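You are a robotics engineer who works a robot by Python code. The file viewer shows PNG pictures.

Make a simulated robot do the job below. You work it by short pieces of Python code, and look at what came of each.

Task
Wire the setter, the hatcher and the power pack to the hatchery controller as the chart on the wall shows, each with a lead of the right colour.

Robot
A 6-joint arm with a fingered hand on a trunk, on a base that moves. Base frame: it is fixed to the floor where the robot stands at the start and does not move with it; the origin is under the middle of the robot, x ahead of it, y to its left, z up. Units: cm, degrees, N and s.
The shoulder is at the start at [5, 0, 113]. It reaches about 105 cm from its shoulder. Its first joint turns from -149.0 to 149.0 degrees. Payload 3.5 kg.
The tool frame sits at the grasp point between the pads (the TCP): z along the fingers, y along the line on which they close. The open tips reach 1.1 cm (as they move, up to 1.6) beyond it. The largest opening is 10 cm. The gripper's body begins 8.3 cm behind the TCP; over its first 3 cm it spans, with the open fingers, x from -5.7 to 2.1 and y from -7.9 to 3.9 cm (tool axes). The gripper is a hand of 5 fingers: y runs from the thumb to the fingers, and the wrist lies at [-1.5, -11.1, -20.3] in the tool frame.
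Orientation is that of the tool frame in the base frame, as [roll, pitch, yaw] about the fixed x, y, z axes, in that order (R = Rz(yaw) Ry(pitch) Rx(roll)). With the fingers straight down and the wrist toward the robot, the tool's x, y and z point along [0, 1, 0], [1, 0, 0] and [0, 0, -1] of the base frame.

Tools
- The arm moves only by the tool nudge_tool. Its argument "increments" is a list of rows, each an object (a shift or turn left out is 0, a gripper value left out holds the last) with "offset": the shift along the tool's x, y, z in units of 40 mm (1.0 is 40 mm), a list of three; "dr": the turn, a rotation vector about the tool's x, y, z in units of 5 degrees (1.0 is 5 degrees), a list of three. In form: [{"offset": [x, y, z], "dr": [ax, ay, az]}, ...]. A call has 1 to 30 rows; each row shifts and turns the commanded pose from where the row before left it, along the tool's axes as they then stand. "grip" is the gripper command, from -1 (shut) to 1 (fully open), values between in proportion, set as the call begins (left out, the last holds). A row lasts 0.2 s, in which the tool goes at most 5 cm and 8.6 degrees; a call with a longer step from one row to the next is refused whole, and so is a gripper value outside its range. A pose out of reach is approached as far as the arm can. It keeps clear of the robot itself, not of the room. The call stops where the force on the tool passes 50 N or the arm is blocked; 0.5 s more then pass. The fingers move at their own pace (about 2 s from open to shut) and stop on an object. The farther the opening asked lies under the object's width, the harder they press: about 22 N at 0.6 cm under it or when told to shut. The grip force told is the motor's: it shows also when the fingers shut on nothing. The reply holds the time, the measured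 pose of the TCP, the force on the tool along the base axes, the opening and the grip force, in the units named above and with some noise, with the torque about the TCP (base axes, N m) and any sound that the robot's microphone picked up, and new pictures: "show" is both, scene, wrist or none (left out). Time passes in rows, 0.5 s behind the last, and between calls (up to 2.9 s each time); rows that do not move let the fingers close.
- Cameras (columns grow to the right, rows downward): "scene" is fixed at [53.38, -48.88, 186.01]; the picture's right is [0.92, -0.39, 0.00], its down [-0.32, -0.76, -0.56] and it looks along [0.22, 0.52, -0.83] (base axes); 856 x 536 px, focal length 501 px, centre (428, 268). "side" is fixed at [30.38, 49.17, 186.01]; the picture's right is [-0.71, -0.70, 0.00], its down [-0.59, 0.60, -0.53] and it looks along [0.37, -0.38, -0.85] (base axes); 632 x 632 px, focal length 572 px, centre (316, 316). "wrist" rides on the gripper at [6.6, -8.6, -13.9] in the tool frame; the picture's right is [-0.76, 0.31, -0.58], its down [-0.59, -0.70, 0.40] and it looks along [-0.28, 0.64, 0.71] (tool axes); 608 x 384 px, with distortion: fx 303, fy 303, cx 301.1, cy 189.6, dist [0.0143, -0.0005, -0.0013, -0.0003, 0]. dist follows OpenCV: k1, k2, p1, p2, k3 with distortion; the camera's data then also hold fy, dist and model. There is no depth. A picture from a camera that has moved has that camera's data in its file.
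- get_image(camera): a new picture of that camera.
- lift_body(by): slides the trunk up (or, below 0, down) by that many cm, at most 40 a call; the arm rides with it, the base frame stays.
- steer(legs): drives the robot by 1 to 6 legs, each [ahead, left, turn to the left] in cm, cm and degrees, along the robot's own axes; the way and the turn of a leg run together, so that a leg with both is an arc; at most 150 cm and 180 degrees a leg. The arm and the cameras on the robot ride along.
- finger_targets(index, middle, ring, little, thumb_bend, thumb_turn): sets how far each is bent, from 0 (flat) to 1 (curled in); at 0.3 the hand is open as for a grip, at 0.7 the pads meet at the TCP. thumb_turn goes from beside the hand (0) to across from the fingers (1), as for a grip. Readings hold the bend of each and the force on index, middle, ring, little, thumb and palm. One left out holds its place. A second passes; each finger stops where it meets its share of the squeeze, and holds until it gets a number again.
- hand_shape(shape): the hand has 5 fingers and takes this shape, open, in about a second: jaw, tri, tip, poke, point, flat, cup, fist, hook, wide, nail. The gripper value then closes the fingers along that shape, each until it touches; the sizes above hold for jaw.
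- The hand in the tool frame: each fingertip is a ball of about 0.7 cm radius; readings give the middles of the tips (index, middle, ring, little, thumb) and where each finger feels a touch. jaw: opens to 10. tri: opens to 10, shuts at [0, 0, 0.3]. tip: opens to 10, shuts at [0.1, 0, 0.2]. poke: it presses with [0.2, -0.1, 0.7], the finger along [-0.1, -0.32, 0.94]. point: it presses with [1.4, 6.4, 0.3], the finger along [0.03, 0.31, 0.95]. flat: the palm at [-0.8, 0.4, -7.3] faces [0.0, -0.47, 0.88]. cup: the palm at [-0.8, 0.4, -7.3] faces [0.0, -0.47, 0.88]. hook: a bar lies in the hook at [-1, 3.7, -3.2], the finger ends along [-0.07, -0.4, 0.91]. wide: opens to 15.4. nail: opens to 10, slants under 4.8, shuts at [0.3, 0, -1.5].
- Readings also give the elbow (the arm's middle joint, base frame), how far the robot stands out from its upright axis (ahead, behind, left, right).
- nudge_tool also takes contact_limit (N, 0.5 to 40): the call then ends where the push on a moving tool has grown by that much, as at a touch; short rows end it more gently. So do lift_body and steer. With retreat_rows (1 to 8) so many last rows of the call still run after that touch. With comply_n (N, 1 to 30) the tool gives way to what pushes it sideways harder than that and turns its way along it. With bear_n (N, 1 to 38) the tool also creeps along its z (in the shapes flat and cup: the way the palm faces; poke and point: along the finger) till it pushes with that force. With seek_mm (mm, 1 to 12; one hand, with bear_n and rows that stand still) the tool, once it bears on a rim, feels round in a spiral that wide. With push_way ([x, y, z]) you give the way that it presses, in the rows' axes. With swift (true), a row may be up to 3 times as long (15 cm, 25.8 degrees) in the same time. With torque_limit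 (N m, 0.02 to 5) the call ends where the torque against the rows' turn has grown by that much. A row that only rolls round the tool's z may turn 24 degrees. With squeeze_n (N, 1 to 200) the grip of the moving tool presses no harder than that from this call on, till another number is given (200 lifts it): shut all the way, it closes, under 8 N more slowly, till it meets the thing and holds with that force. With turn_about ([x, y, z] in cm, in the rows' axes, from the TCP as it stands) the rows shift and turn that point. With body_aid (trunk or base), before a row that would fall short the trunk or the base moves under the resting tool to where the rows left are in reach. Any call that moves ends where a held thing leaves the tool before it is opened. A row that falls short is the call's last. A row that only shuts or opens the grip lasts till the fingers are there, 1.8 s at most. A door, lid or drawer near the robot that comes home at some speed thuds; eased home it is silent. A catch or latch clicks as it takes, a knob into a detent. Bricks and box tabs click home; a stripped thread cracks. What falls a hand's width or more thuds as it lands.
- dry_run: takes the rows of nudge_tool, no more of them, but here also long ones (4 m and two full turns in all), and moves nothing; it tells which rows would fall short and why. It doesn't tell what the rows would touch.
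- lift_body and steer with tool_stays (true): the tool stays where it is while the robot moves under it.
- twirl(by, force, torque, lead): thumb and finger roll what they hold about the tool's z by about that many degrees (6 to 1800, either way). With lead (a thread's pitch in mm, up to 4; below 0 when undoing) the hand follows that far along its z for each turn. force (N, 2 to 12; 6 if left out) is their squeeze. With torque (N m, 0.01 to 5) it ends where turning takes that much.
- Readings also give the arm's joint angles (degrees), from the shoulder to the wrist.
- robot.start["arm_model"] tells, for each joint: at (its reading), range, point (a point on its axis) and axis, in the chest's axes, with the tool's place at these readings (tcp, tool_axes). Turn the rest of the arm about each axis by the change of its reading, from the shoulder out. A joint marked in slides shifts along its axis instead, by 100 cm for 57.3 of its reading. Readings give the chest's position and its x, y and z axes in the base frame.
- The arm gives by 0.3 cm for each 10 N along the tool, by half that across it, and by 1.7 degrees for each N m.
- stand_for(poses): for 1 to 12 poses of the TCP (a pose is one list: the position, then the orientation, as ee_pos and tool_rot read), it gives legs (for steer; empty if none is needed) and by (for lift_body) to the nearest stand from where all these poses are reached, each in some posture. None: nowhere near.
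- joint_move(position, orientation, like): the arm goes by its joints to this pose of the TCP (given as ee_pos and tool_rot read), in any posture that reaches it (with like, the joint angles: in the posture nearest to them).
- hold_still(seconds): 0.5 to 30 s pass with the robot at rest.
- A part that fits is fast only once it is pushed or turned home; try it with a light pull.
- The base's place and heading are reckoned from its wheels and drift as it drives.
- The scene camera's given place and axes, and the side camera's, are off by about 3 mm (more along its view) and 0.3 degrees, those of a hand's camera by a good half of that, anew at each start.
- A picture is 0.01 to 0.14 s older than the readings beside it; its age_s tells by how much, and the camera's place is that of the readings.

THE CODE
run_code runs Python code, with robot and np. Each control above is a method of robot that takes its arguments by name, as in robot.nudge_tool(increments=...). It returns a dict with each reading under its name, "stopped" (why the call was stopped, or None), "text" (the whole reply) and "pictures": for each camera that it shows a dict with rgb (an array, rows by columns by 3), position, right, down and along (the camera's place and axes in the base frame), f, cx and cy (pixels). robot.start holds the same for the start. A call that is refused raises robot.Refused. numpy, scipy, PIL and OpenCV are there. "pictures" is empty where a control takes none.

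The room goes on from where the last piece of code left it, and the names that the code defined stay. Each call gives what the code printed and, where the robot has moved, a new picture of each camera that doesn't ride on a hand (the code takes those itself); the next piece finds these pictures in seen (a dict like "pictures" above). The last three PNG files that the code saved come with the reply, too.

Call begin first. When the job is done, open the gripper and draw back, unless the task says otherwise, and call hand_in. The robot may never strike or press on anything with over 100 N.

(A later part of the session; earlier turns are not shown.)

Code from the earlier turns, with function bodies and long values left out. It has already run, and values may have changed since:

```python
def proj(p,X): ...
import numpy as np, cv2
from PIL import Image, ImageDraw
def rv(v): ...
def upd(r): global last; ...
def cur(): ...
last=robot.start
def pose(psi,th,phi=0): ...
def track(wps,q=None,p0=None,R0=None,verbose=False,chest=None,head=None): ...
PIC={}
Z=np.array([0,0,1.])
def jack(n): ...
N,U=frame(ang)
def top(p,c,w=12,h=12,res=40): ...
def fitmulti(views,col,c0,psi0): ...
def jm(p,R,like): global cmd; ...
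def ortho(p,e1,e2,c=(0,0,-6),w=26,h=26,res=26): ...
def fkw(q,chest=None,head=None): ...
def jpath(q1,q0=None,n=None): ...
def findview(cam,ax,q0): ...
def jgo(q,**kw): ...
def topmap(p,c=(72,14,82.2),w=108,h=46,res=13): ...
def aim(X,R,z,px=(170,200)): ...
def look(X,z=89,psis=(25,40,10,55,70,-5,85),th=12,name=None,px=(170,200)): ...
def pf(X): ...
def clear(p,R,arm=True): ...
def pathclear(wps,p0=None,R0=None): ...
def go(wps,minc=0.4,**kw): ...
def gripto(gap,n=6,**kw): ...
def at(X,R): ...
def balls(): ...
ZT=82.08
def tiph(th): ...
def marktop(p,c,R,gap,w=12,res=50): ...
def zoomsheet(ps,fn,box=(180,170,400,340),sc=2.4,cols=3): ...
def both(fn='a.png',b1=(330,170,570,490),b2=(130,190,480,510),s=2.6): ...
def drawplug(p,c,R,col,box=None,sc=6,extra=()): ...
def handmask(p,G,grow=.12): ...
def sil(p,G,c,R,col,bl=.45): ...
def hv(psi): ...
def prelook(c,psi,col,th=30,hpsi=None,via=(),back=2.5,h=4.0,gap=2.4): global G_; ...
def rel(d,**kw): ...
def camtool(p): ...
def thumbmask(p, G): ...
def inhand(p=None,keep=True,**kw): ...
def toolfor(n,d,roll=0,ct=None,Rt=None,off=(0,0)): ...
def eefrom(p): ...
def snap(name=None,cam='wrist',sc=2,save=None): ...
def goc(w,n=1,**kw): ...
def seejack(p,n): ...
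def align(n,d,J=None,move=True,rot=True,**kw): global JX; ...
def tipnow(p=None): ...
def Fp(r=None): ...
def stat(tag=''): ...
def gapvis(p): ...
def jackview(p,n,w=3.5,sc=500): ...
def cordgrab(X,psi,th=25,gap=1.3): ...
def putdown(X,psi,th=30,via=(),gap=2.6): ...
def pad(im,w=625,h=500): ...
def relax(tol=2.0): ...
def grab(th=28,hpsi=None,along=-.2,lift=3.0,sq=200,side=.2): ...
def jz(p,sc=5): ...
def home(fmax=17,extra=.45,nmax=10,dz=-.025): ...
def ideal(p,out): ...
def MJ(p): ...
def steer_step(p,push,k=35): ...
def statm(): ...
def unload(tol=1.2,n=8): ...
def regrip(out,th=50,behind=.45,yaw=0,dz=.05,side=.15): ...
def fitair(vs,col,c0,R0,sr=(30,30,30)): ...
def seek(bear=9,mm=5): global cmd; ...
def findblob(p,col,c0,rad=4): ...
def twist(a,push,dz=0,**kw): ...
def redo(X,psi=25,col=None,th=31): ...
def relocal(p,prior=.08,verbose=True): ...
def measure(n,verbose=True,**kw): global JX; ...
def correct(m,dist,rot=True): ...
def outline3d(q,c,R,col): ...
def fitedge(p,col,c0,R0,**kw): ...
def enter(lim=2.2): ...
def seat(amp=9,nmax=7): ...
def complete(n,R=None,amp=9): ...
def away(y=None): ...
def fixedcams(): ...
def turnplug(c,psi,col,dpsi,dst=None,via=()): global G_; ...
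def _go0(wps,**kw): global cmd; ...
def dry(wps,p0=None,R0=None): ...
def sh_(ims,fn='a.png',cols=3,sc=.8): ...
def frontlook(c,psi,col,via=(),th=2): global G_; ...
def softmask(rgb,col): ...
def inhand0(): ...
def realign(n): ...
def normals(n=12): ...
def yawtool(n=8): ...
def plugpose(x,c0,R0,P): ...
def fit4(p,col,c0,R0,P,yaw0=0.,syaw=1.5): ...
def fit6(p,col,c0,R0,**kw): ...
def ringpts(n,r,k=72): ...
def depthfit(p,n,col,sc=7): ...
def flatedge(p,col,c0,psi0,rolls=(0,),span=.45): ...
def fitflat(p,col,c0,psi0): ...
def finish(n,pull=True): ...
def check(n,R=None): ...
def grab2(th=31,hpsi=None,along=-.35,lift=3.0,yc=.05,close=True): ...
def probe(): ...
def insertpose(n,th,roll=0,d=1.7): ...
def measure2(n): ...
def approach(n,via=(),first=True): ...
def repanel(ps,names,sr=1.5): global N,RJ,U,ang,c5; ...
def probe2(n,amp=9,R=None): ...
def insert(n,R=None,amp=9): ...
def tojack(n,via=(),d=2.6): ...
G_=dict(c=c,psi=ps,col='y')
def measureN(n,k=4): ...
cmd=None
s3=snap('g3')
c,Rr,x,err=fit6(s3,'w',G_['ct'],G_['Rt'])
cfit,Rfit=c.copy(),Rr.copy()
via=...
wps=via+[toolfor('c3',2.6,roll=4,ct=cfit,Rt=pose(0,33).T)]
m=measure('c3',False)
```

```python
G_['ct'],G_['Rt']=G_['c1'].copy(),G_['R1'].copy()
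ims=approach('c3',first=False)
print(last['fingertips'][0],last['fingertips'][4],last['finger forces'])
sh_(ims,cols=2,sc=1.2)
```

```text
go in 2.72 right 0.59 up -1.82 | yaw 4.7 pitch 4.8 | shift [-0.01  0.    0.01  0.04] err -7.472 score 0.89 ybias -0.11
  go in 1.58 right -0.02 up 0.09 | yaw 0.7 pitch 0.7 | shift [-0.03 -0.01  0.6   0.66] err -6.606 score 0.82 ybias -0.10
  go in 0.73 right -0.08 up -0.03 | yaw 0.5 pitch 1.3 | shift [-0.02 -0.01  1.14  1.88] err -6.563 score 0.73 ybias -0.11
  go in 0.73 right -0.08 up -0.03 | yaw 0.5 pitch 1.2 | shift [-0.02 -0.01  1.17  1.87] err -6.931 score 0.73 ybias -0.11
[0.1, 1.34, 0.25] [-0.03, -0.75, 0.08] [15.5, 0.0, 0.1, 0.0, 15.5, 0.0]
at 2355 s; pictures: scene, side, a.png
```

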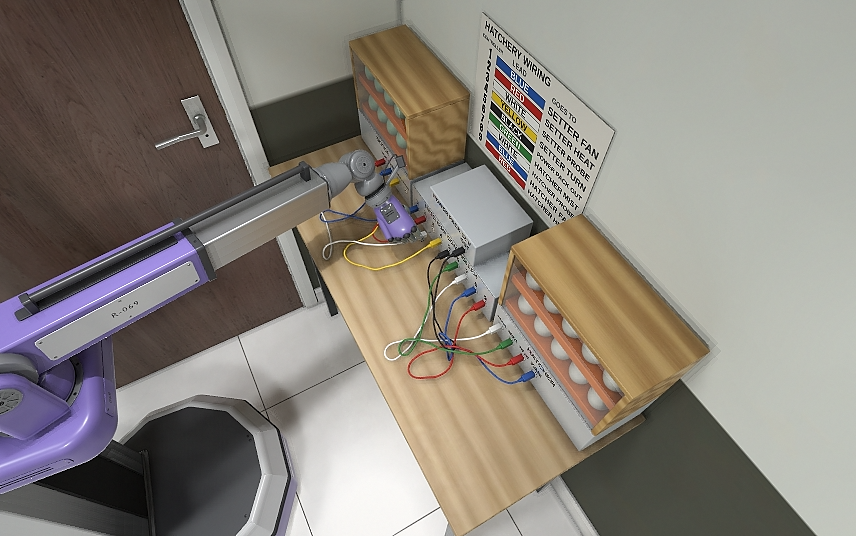

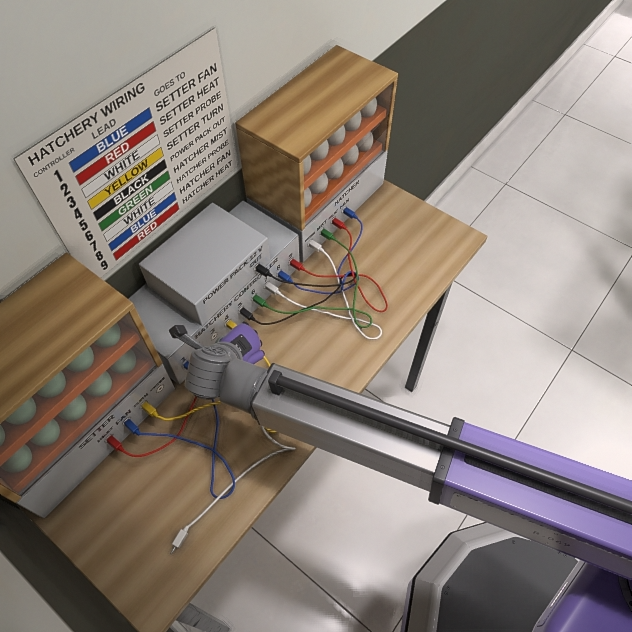

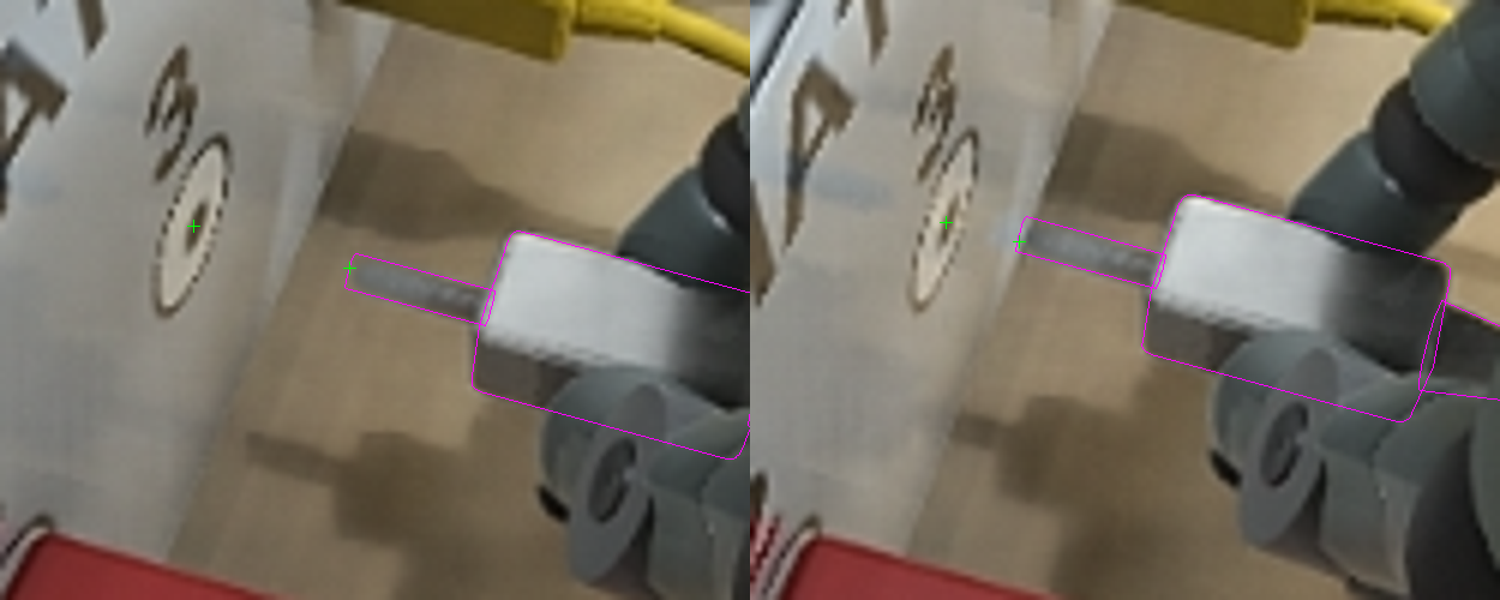

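```python
rel(U*.07-Z*.02,step=.1)
m=measure2('c3');G_['togo']=m[0]@N
ims,ok=insert('c3',amp=7);print(ok)
sh_(ims,cols=3,sc=.9)
```

```text
go in 0.64 right -0.20 up -0.20 | yaw -4.0 pitch 4.9 | shift [ 0.03  0.   -2.95  5.83] err -6.949 score 0.75 ybias -0.03
  go in 0.65 right -0.15 up -0.18 | yaw -3.1 pitch 4.6 | shift [ 0.01  0.02 -2.13  5.46] err -7.244 score 0.75 ybias -0.17
  [stop] stopped in row 12: the force on the tool changed by as much as was ask [-2.3, 0.7, 1.0]
 tip in,right,up [0.05 0.1  0.17] F [-2.24  0.05  0.06] ff 17.2 17.0 gap 1.82
 tip in,right,up [0.09 0.07 0.19] F [-5.23  0.3   0.43] ff 17.5 16.7 gap 1.82
after entry shift (x,y,yaw,pitch) [-0.11 -0.02  2.32 -5.01]
DOUBT
False
at 2361 s; pictures: scene, side, a.png
```

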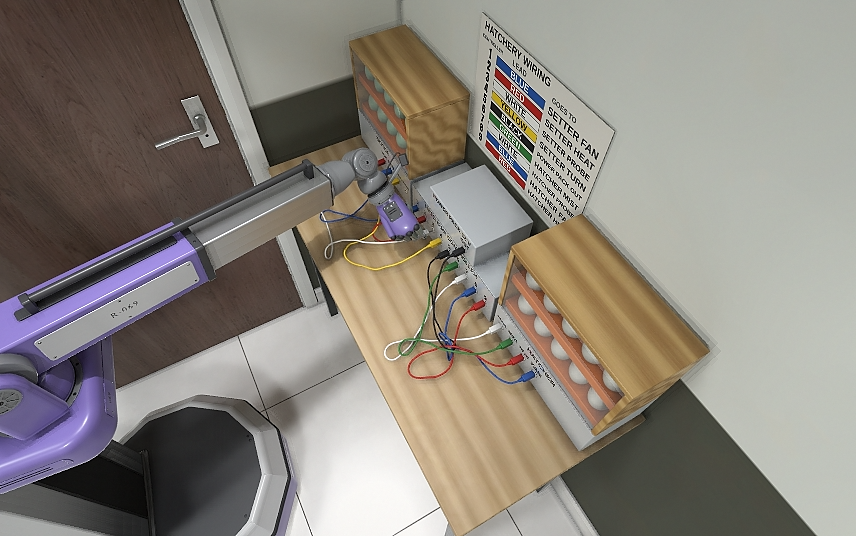

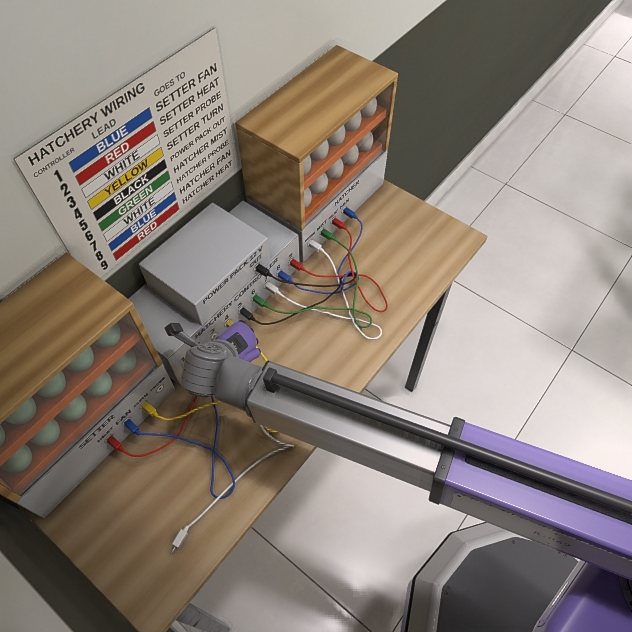

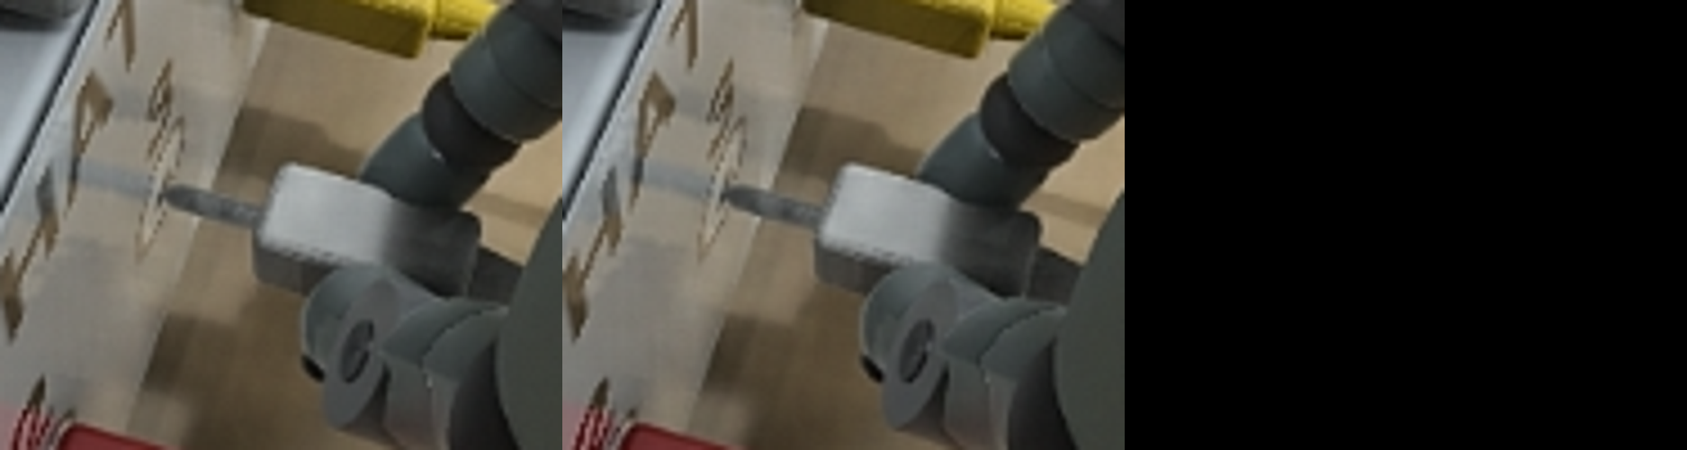

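```python
rel(-N*.08,step=.1);upd(robot.hold_still(seconds=.5));print(Fp())
ps=[snap() for i in range(6)];p=dict(ps[-1]);p['rgb']=np.mean([q['rgb'].astype(float) for q in ps],0).astype(np.uint8)
pr=relocal(p,verbose=False)
uv=proj(pr,jack('c3'))[0];print(uv,'cam rel jack (N,U,Z)',[(pr['position']-jack('c3'))@v for v in (N,U,Z)])
box=(int(uv[0]-25),int(uv[1]-25),int(uv[0]+35),int(uv[1]+25))
a=Image.fromarray(p['rgb']).crop(box).resize((60*16,50*16),Image.BICUBIC)
from PIL import ImageOps
a=ImageOps.autocontrast(a);a.save('a.png')
```

```text
[-3.36  0.17  0.05]
[248.96 227.41] cam rel jack (N,U,Z) [np.float64(-2.634632519973823), np.float64(8.163357478483041), np.float64(15.950001918519305)]
at 2362 s; pictures: scene, side, a.png
```

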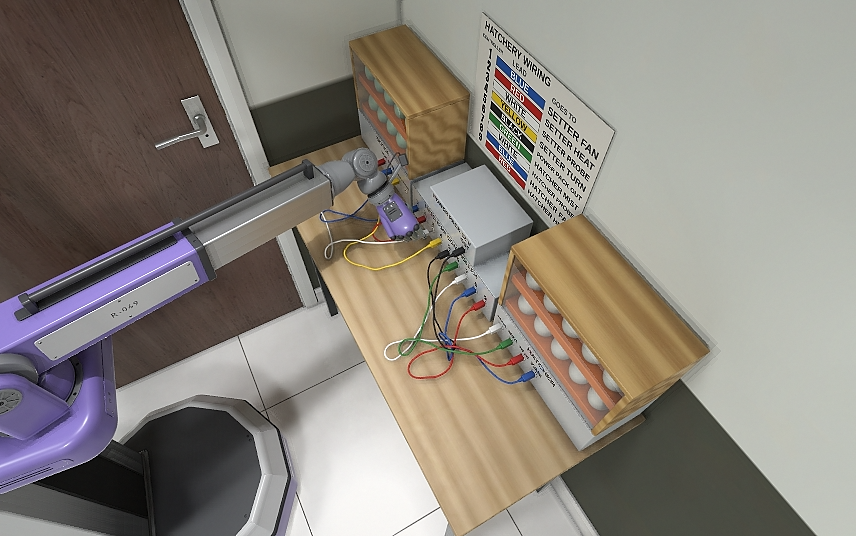

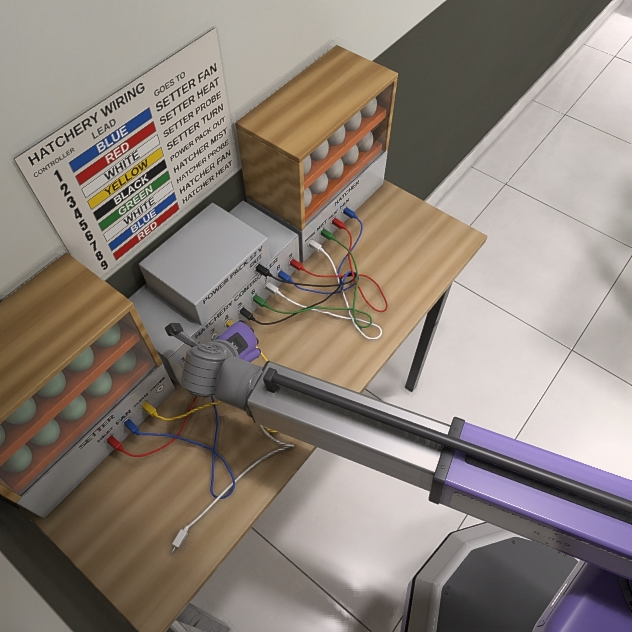

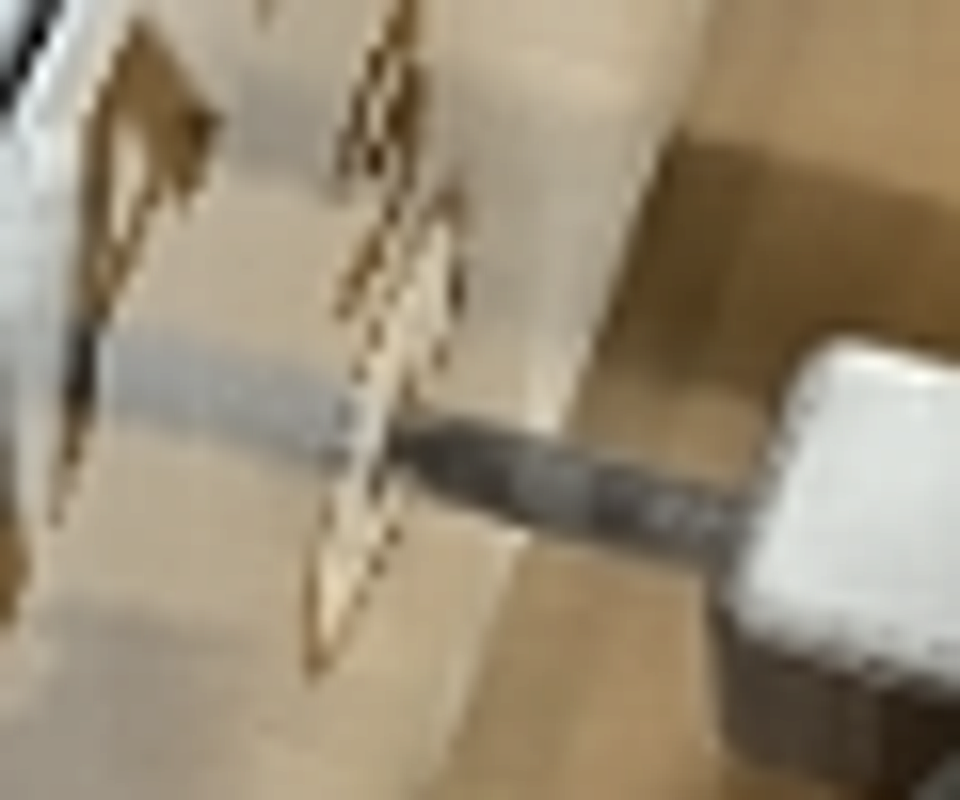

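```python
LOS=U*.455+Z*.89
base_cmd=(cmd[0].copy(),cmd[1].copy())
def feel(off,lim=1.8,deep=.55):
    # off: in-plane offset from base_cmd
    p0=cmd[0];k=(p0-base_cmd[0])@N
    rel(-N*(k+.5),step=.2)
    go((base_cmd[0]-N*.5+off,base_cmd[1]),quiet=True,minc=-1,step=.2);upd(robot.hold_still(seconds=.5))
    r=rel(N*(.5+deep),step=.06,contact_limit=lim);st=bool(r['stopped'])
    p=stat();return st,p
st,p=feel(LOS*.2)
print(st)
sh_([jz(p,7)],cols=1,sc=1)
```

```text
  [stop] stopped in row 8: the force on the tool changed by as much as was aske [-1.7, 0.8, 0.4]
 tip in,right,up [-0.05  0.17  0.44] F [-2.12 -0.15  0.01] ff 17.9 18.1 gap 1.72
True
at 2367 s; pictures: scene, side, a.png
```

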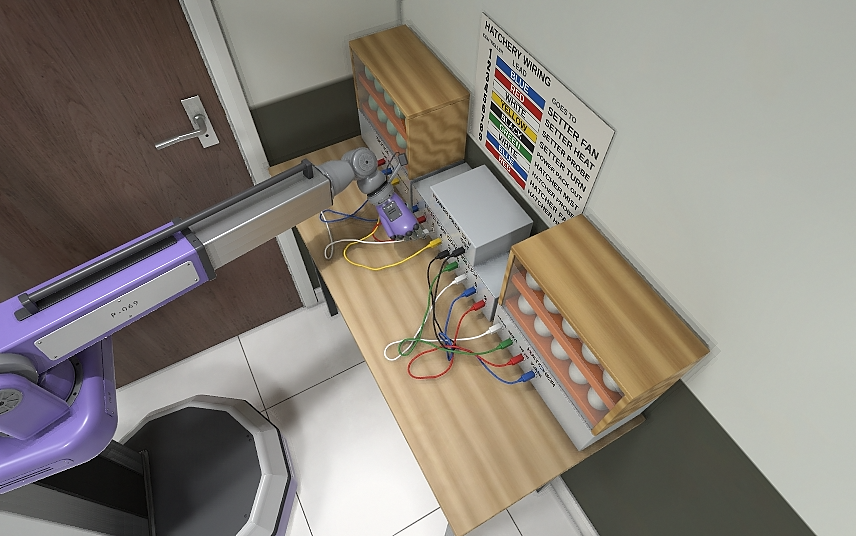

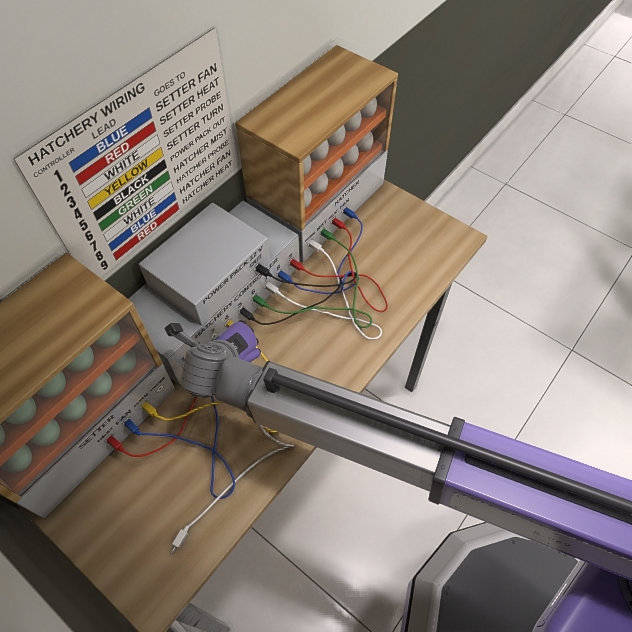

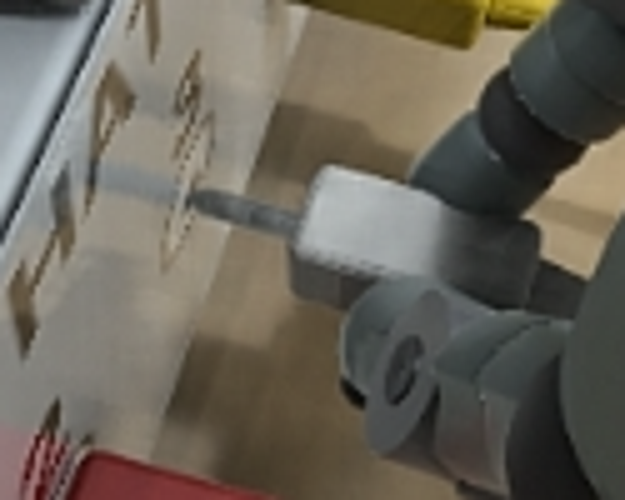

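```python
st,p=feel(-Z*.2-U*.03)
print(st,last['fingertips'][0],last['fingertips'][4])
sh_([jz(p,7)],cols=1,sc=1.4)
```

```text
Traceback (most recent call last):
  File "code212", line 1, in <module>
    st,p=feel(-Z*.2-U*.03)
         ~~~~^^^^^^^^^^^^^
  File "code211", line 8, in feel
    p0=cmd[0];k=(p0-base_cmd[0])@N
       ~~~^^^
TypeError: 'NoneType' object is not subscriptable
at 2367 s; pictures: none, as the robot has not moved
```

```python
def feel(off,lim=1.8,deep=.55):
    rel(-N*.45,step=.2)
    go((base_cmd[0]-N*.5+off,base_cmd[1]),quiet=True,minc=-1,step=.2);upd(robot.hold_still(seconds=.5))
    print('before',tipnow())
    r=rel(N*(.5+deep),step=.06,contact_limit=lim);st=bool(r['stopped'])
    p=stat();return st,p
st,p=feel(-Z*.2-U*.0)
print(st,last['fingertips'][0],last['fingertips'][4])
sh_([jz(p,7)],cols=1,sc=1.4)
```

```text
before [-0.41 -0.01  0.07]
  [stop] stopped in row 9: the force on the tool changed by as much as was aske [-2.8, -0.2, -0.4]
 tip in,right,up [-0.03 -0.06  0.07] F [-2.27  0.46 -0.15] ff 18.0 17.7 gap 1.69
True [0.17, 1.39, 0.2] [0.07, -0.58, 0.14]
at 2372 s; pictures: scene, side, a.png
```

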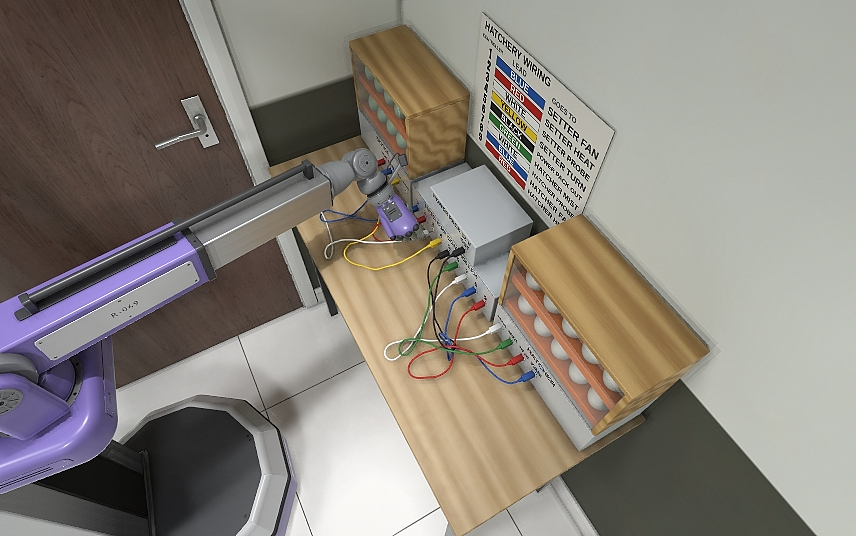

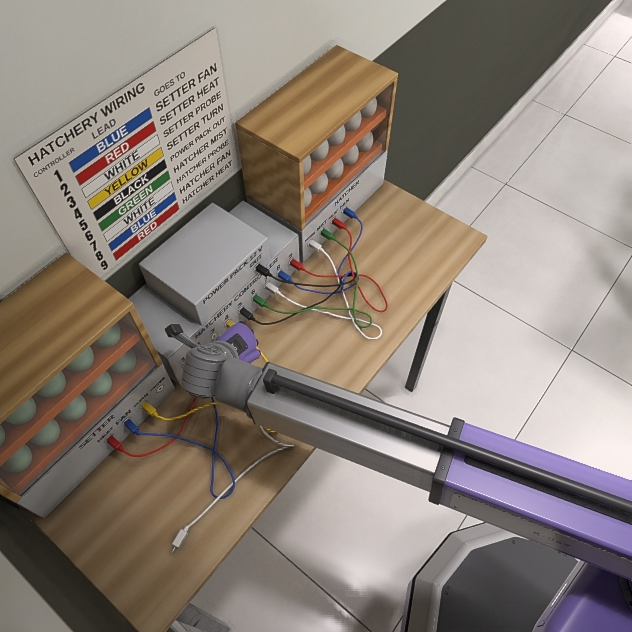

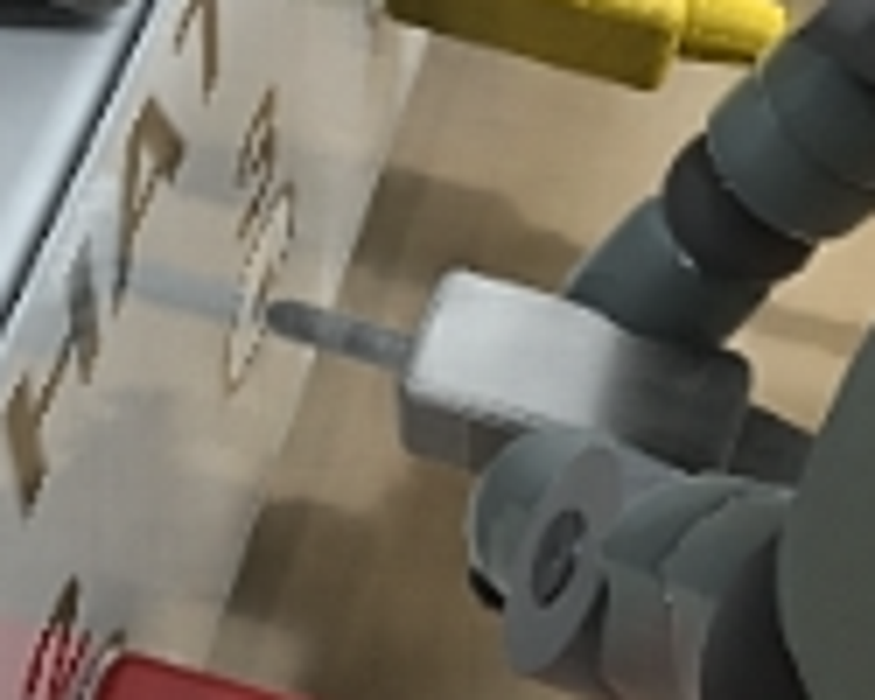

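```python
st,p=feel(-LOS*.22)
print(st,last['fingertips'][0],last['fingertips'][4],last.get('touch'))
sh_([jz(p,7)],cols=1,sc=1.4)
```

```text
before [-0.24  0.15 -0.02]
  [stop] stopped in row 4: the force on the tool changed by as much as was aske [-8.5, -3.0, -0.3]
 tip in,right,up [-0.25  0.22  0.11] F [-0.65 -0.24 -0.63] ff 14.9 14.8 gap 1.61
True [-0.04, 1.51, 0.3] [0.15, -0.71, 0.35] [[0.09, 1.08, 0.29], None, None, None, [0.27, -0.17, 0.29]]
at 2377 s; pictures: scene, side, a.png
```

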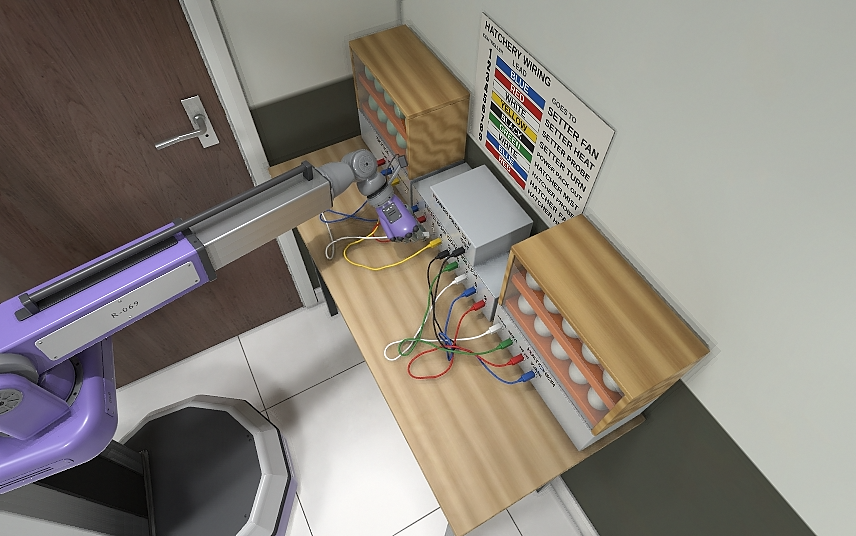

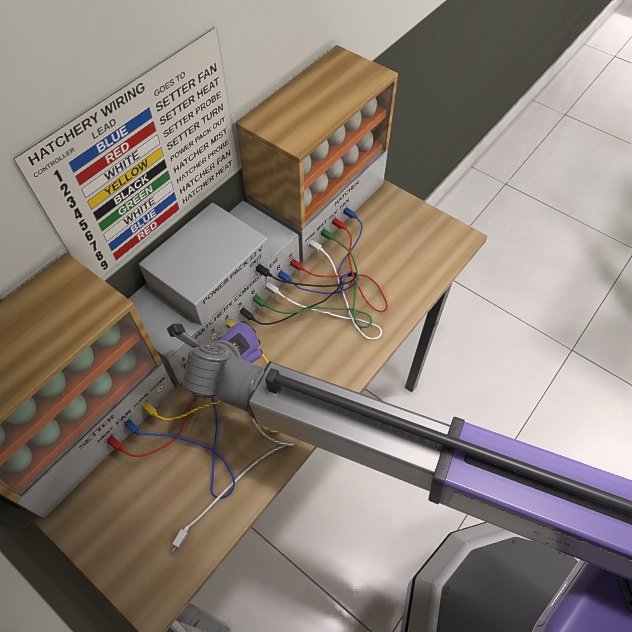

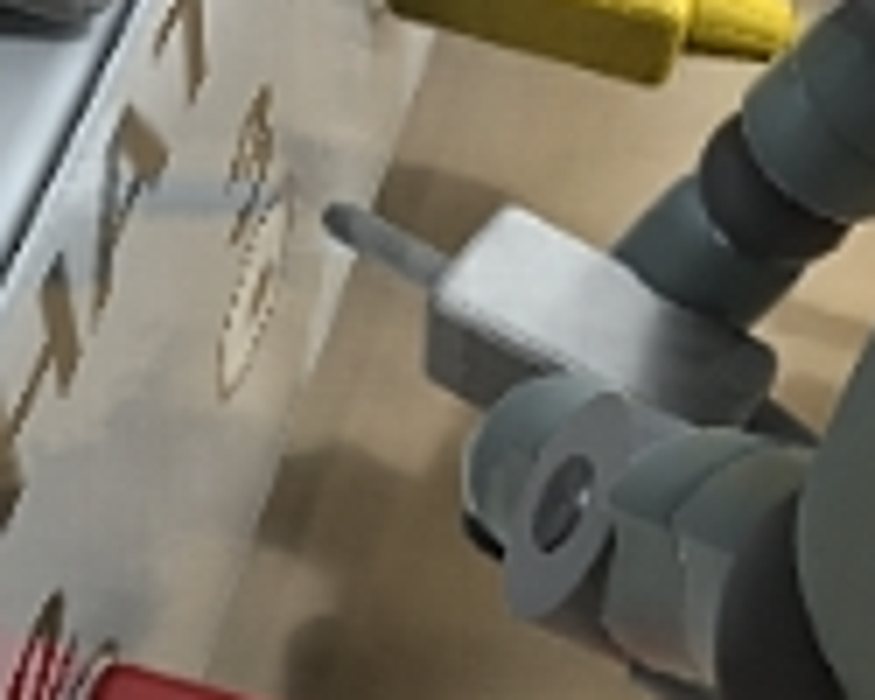

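```python
rel(-N*2.5+Z*1.5,step=.6);rel(-N*4+Z*2,step=1)
upd(robot.hold_still(seconds=.5));print(last['finger_gap'],last['finger forces'],last['fingertips'][0],last['fingertips'][4])
p=snap('w')
sc=robot.get_image(camera='scene')['pictures']['scene']
t=top(sc,np.array([68,22,ZT+.3]),w=44,h=36,res=25)
sh_([t,p],cols=2,sc=1)
```

```text
0.86 [7.7, 0.1, 0.1, 0.0, 7.4, 0.1] [0.06, 1.35, 0.37] [-0.44, -0.37, 0.22]
at 2381 s; pictures: scene, side, a.png
```

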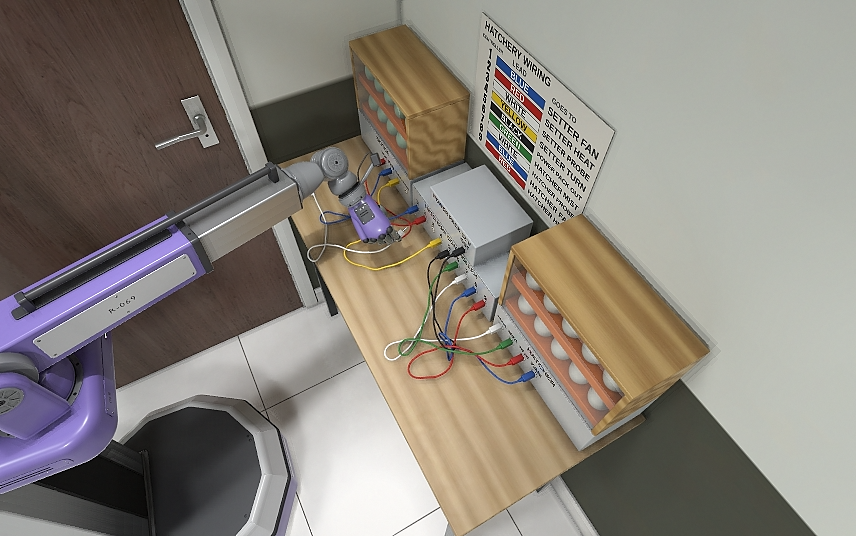

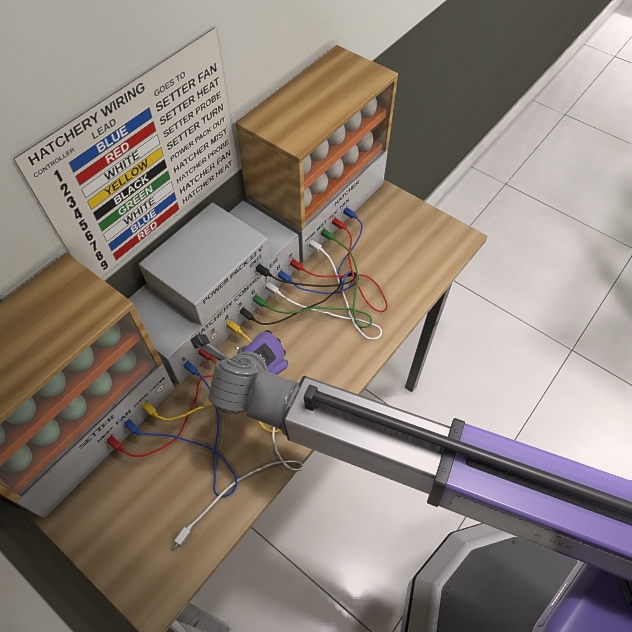

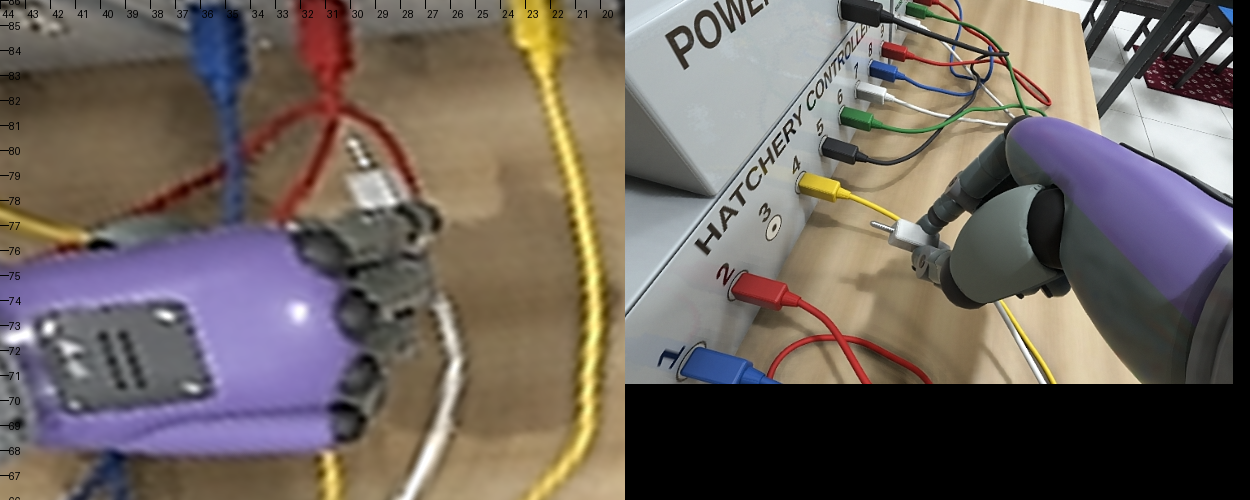

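```python
print(cur()[0])
ims=putdown([71.5,24.8],0,th=31,gap=2.8)
rel(-hv(0)*3.5,step=1.5);upd(robot.hold_still(seconds=.5));p=snap('w')
sh_(ims+[p],cols=2,sc=1)
```

```text
[75.27 21.93 90.41]
  [stop] stopped in row 8: the force on the tool changed by as much as was aske [0.9, -0.7, 1.5]
down [83.65 82.9 ] True
at 2391 s; pictures: scene, side, a.png
```

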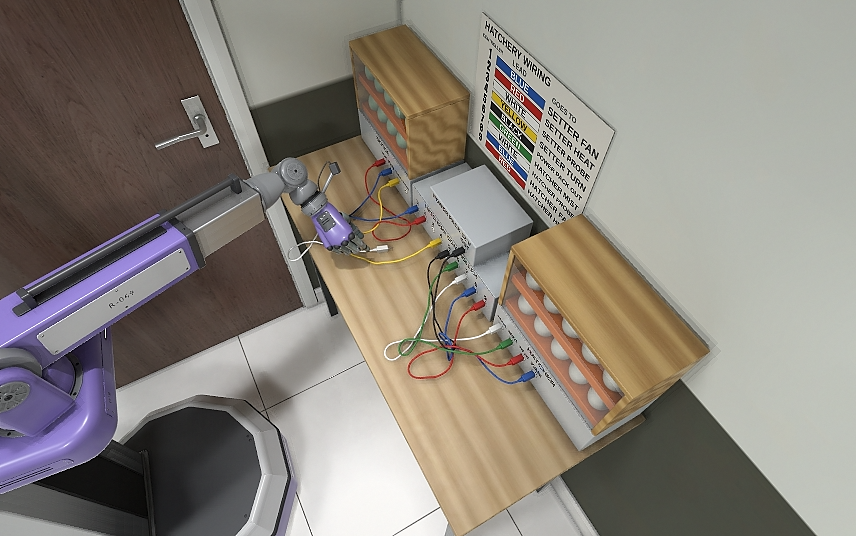

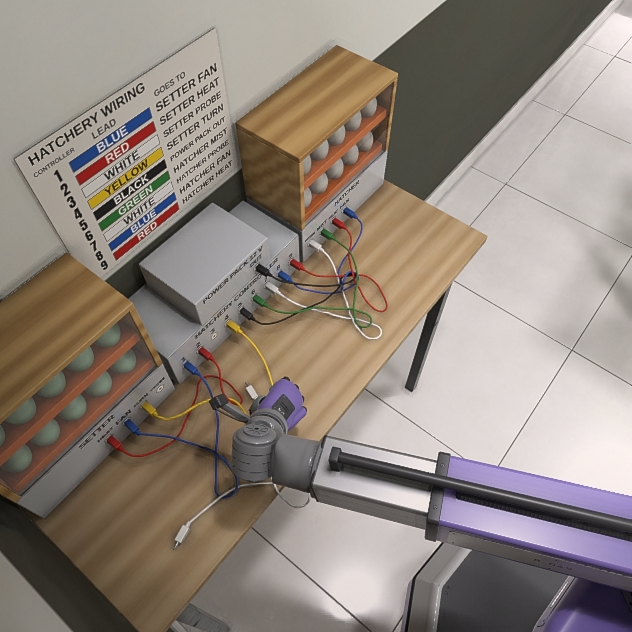

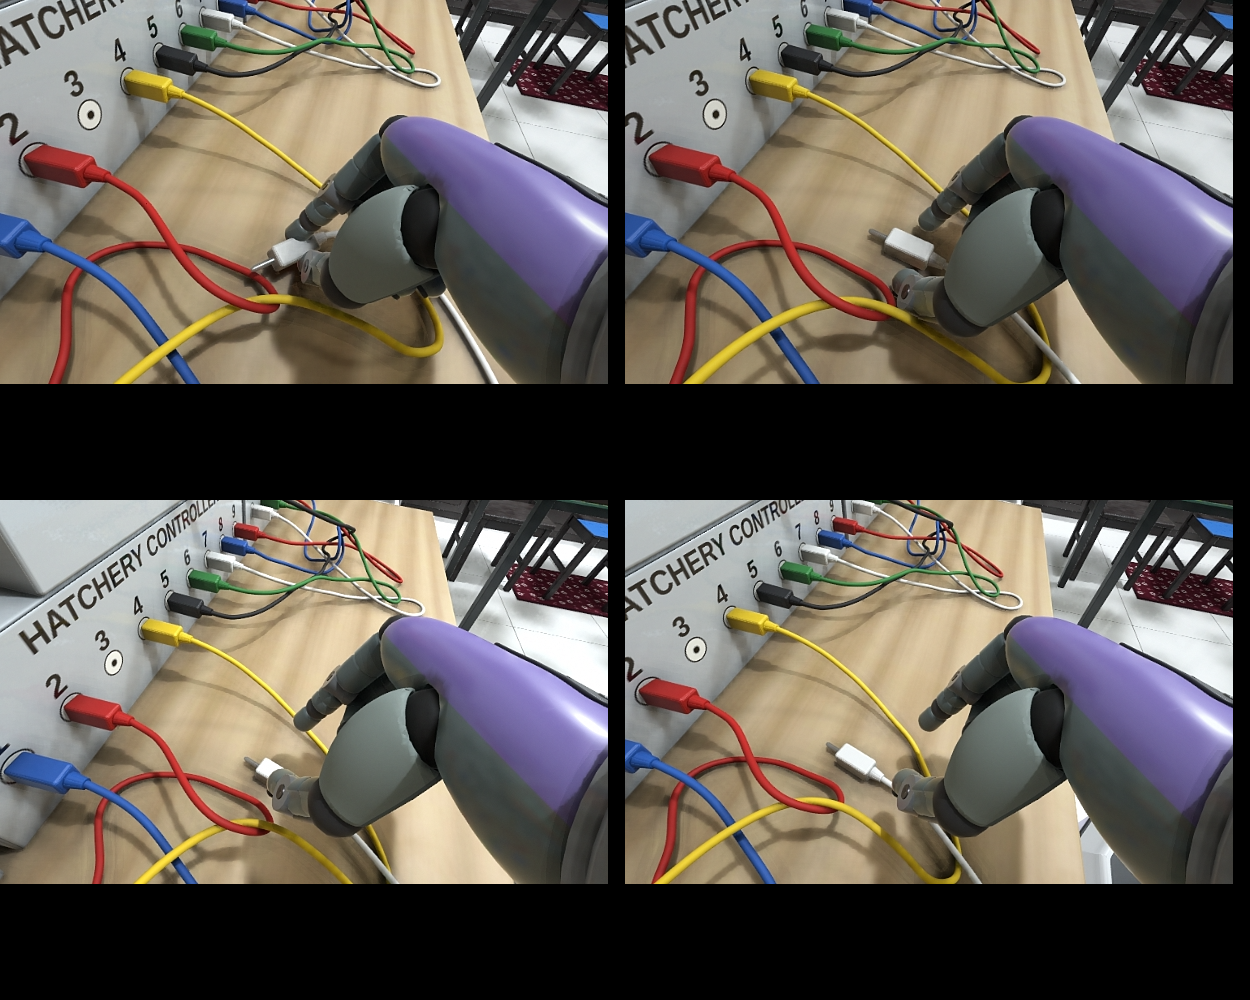

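```python
b=findblob(p,'w',np.array([72,24.5]));print(b)
b.sort(key=lambda a:np.linalg.norm(a[0][:2]-np.array([72,24.5])));c,ps=b[0]
ps=(ps+90)%180-90;print(c,ps)
im=prelook(c,ps,'w',th=32,back=3)
p=snap('x')
sh_([im,p,top(p,G_['c'],16,14,36)],cols=3,sc=1)
```

```text
[(array([71.92, 24.96, 82.68]), np.float64(164.59350704717443))]
[71.92 24.96 82.68] -15.406492952825573
plug [72.4  24.88 82.68] -10.9 err 0.0737 gap 2.27 [0.05, 1.9, 0.42] [-0.02, -2.01, 0.28]
at 2393 s; pictures: scene, side, a.png
```

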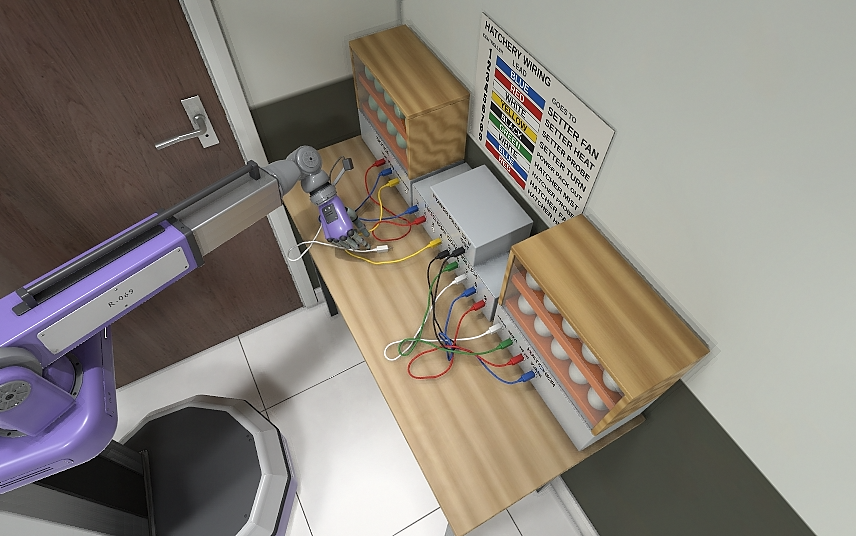

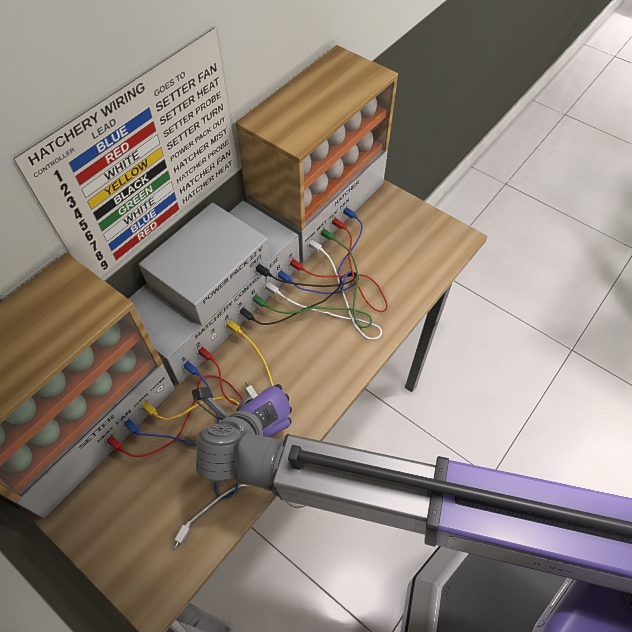

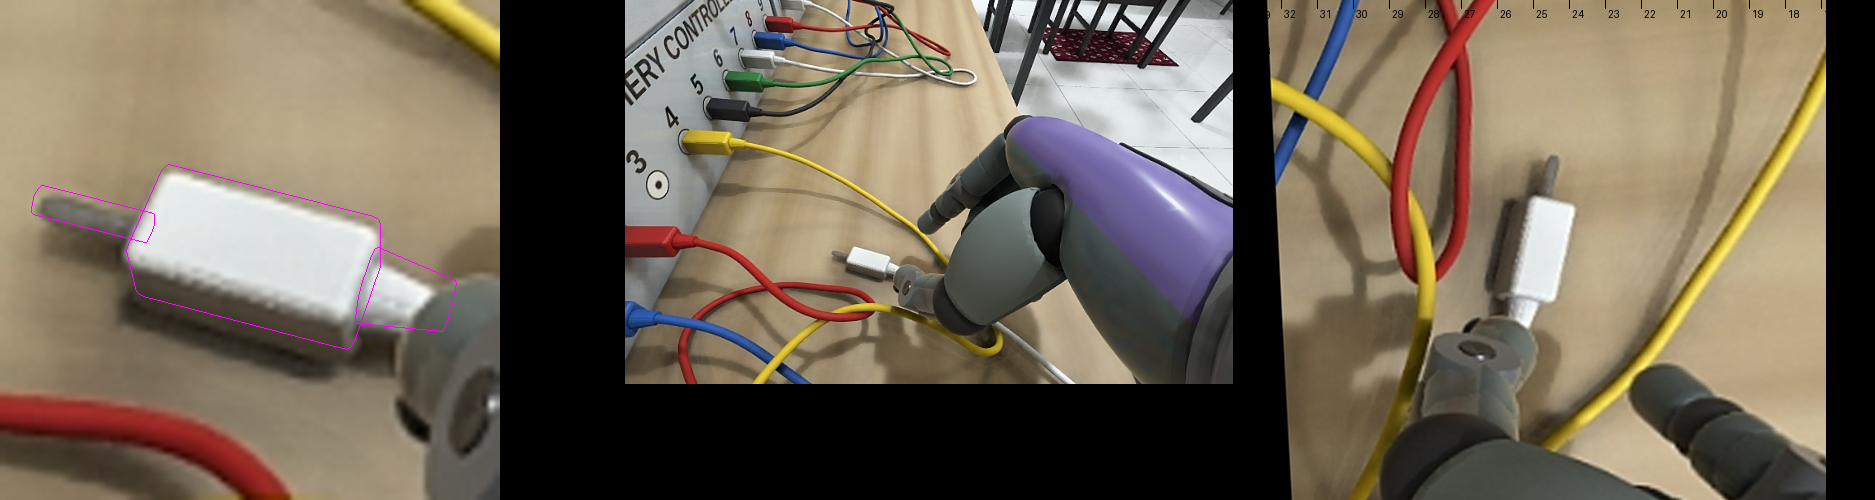

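```python
o=flatedge(PIC['pre'],'w',G_['c'],G_['psi'],span=.36)[0];print(o[2],o[3],o[0]);G_.update(c=o[2],psi=o[3])
ims=grab2(th=32,yc=-.3,close=False)
p=snap('g1');o=flatedge(p,'w',G_['c'],G_['psi'],span=.36)[0];print(o[2]-G_['c'],o[3],o[0]);G_.update(c=o[2],psi=o[3])
sh_([drawplug(p,G_['c'],rv([0,0,G_['psi']]),'w'),p],cols=2,sc=1.2)
```

```text
[72.42 24.99 82.68] -12.07507165832384 -7.389779587657346
centring -0.221336075276868 -0.020895837829018098 psi -12.1 -8.2
down [82.98 83.1 ] [0.0, 0.0, 0.0, 0.1, 2.8, 0.0] [-0.46, 0.42, 2.54] [None, None, None, None, [-0.52, -1.97, 1.25]]
[ 0.04 -0.05  0.  ] -12.459250056058243 -7.723972893167949
at 2402 s; pictures: scene, side, a.png
```

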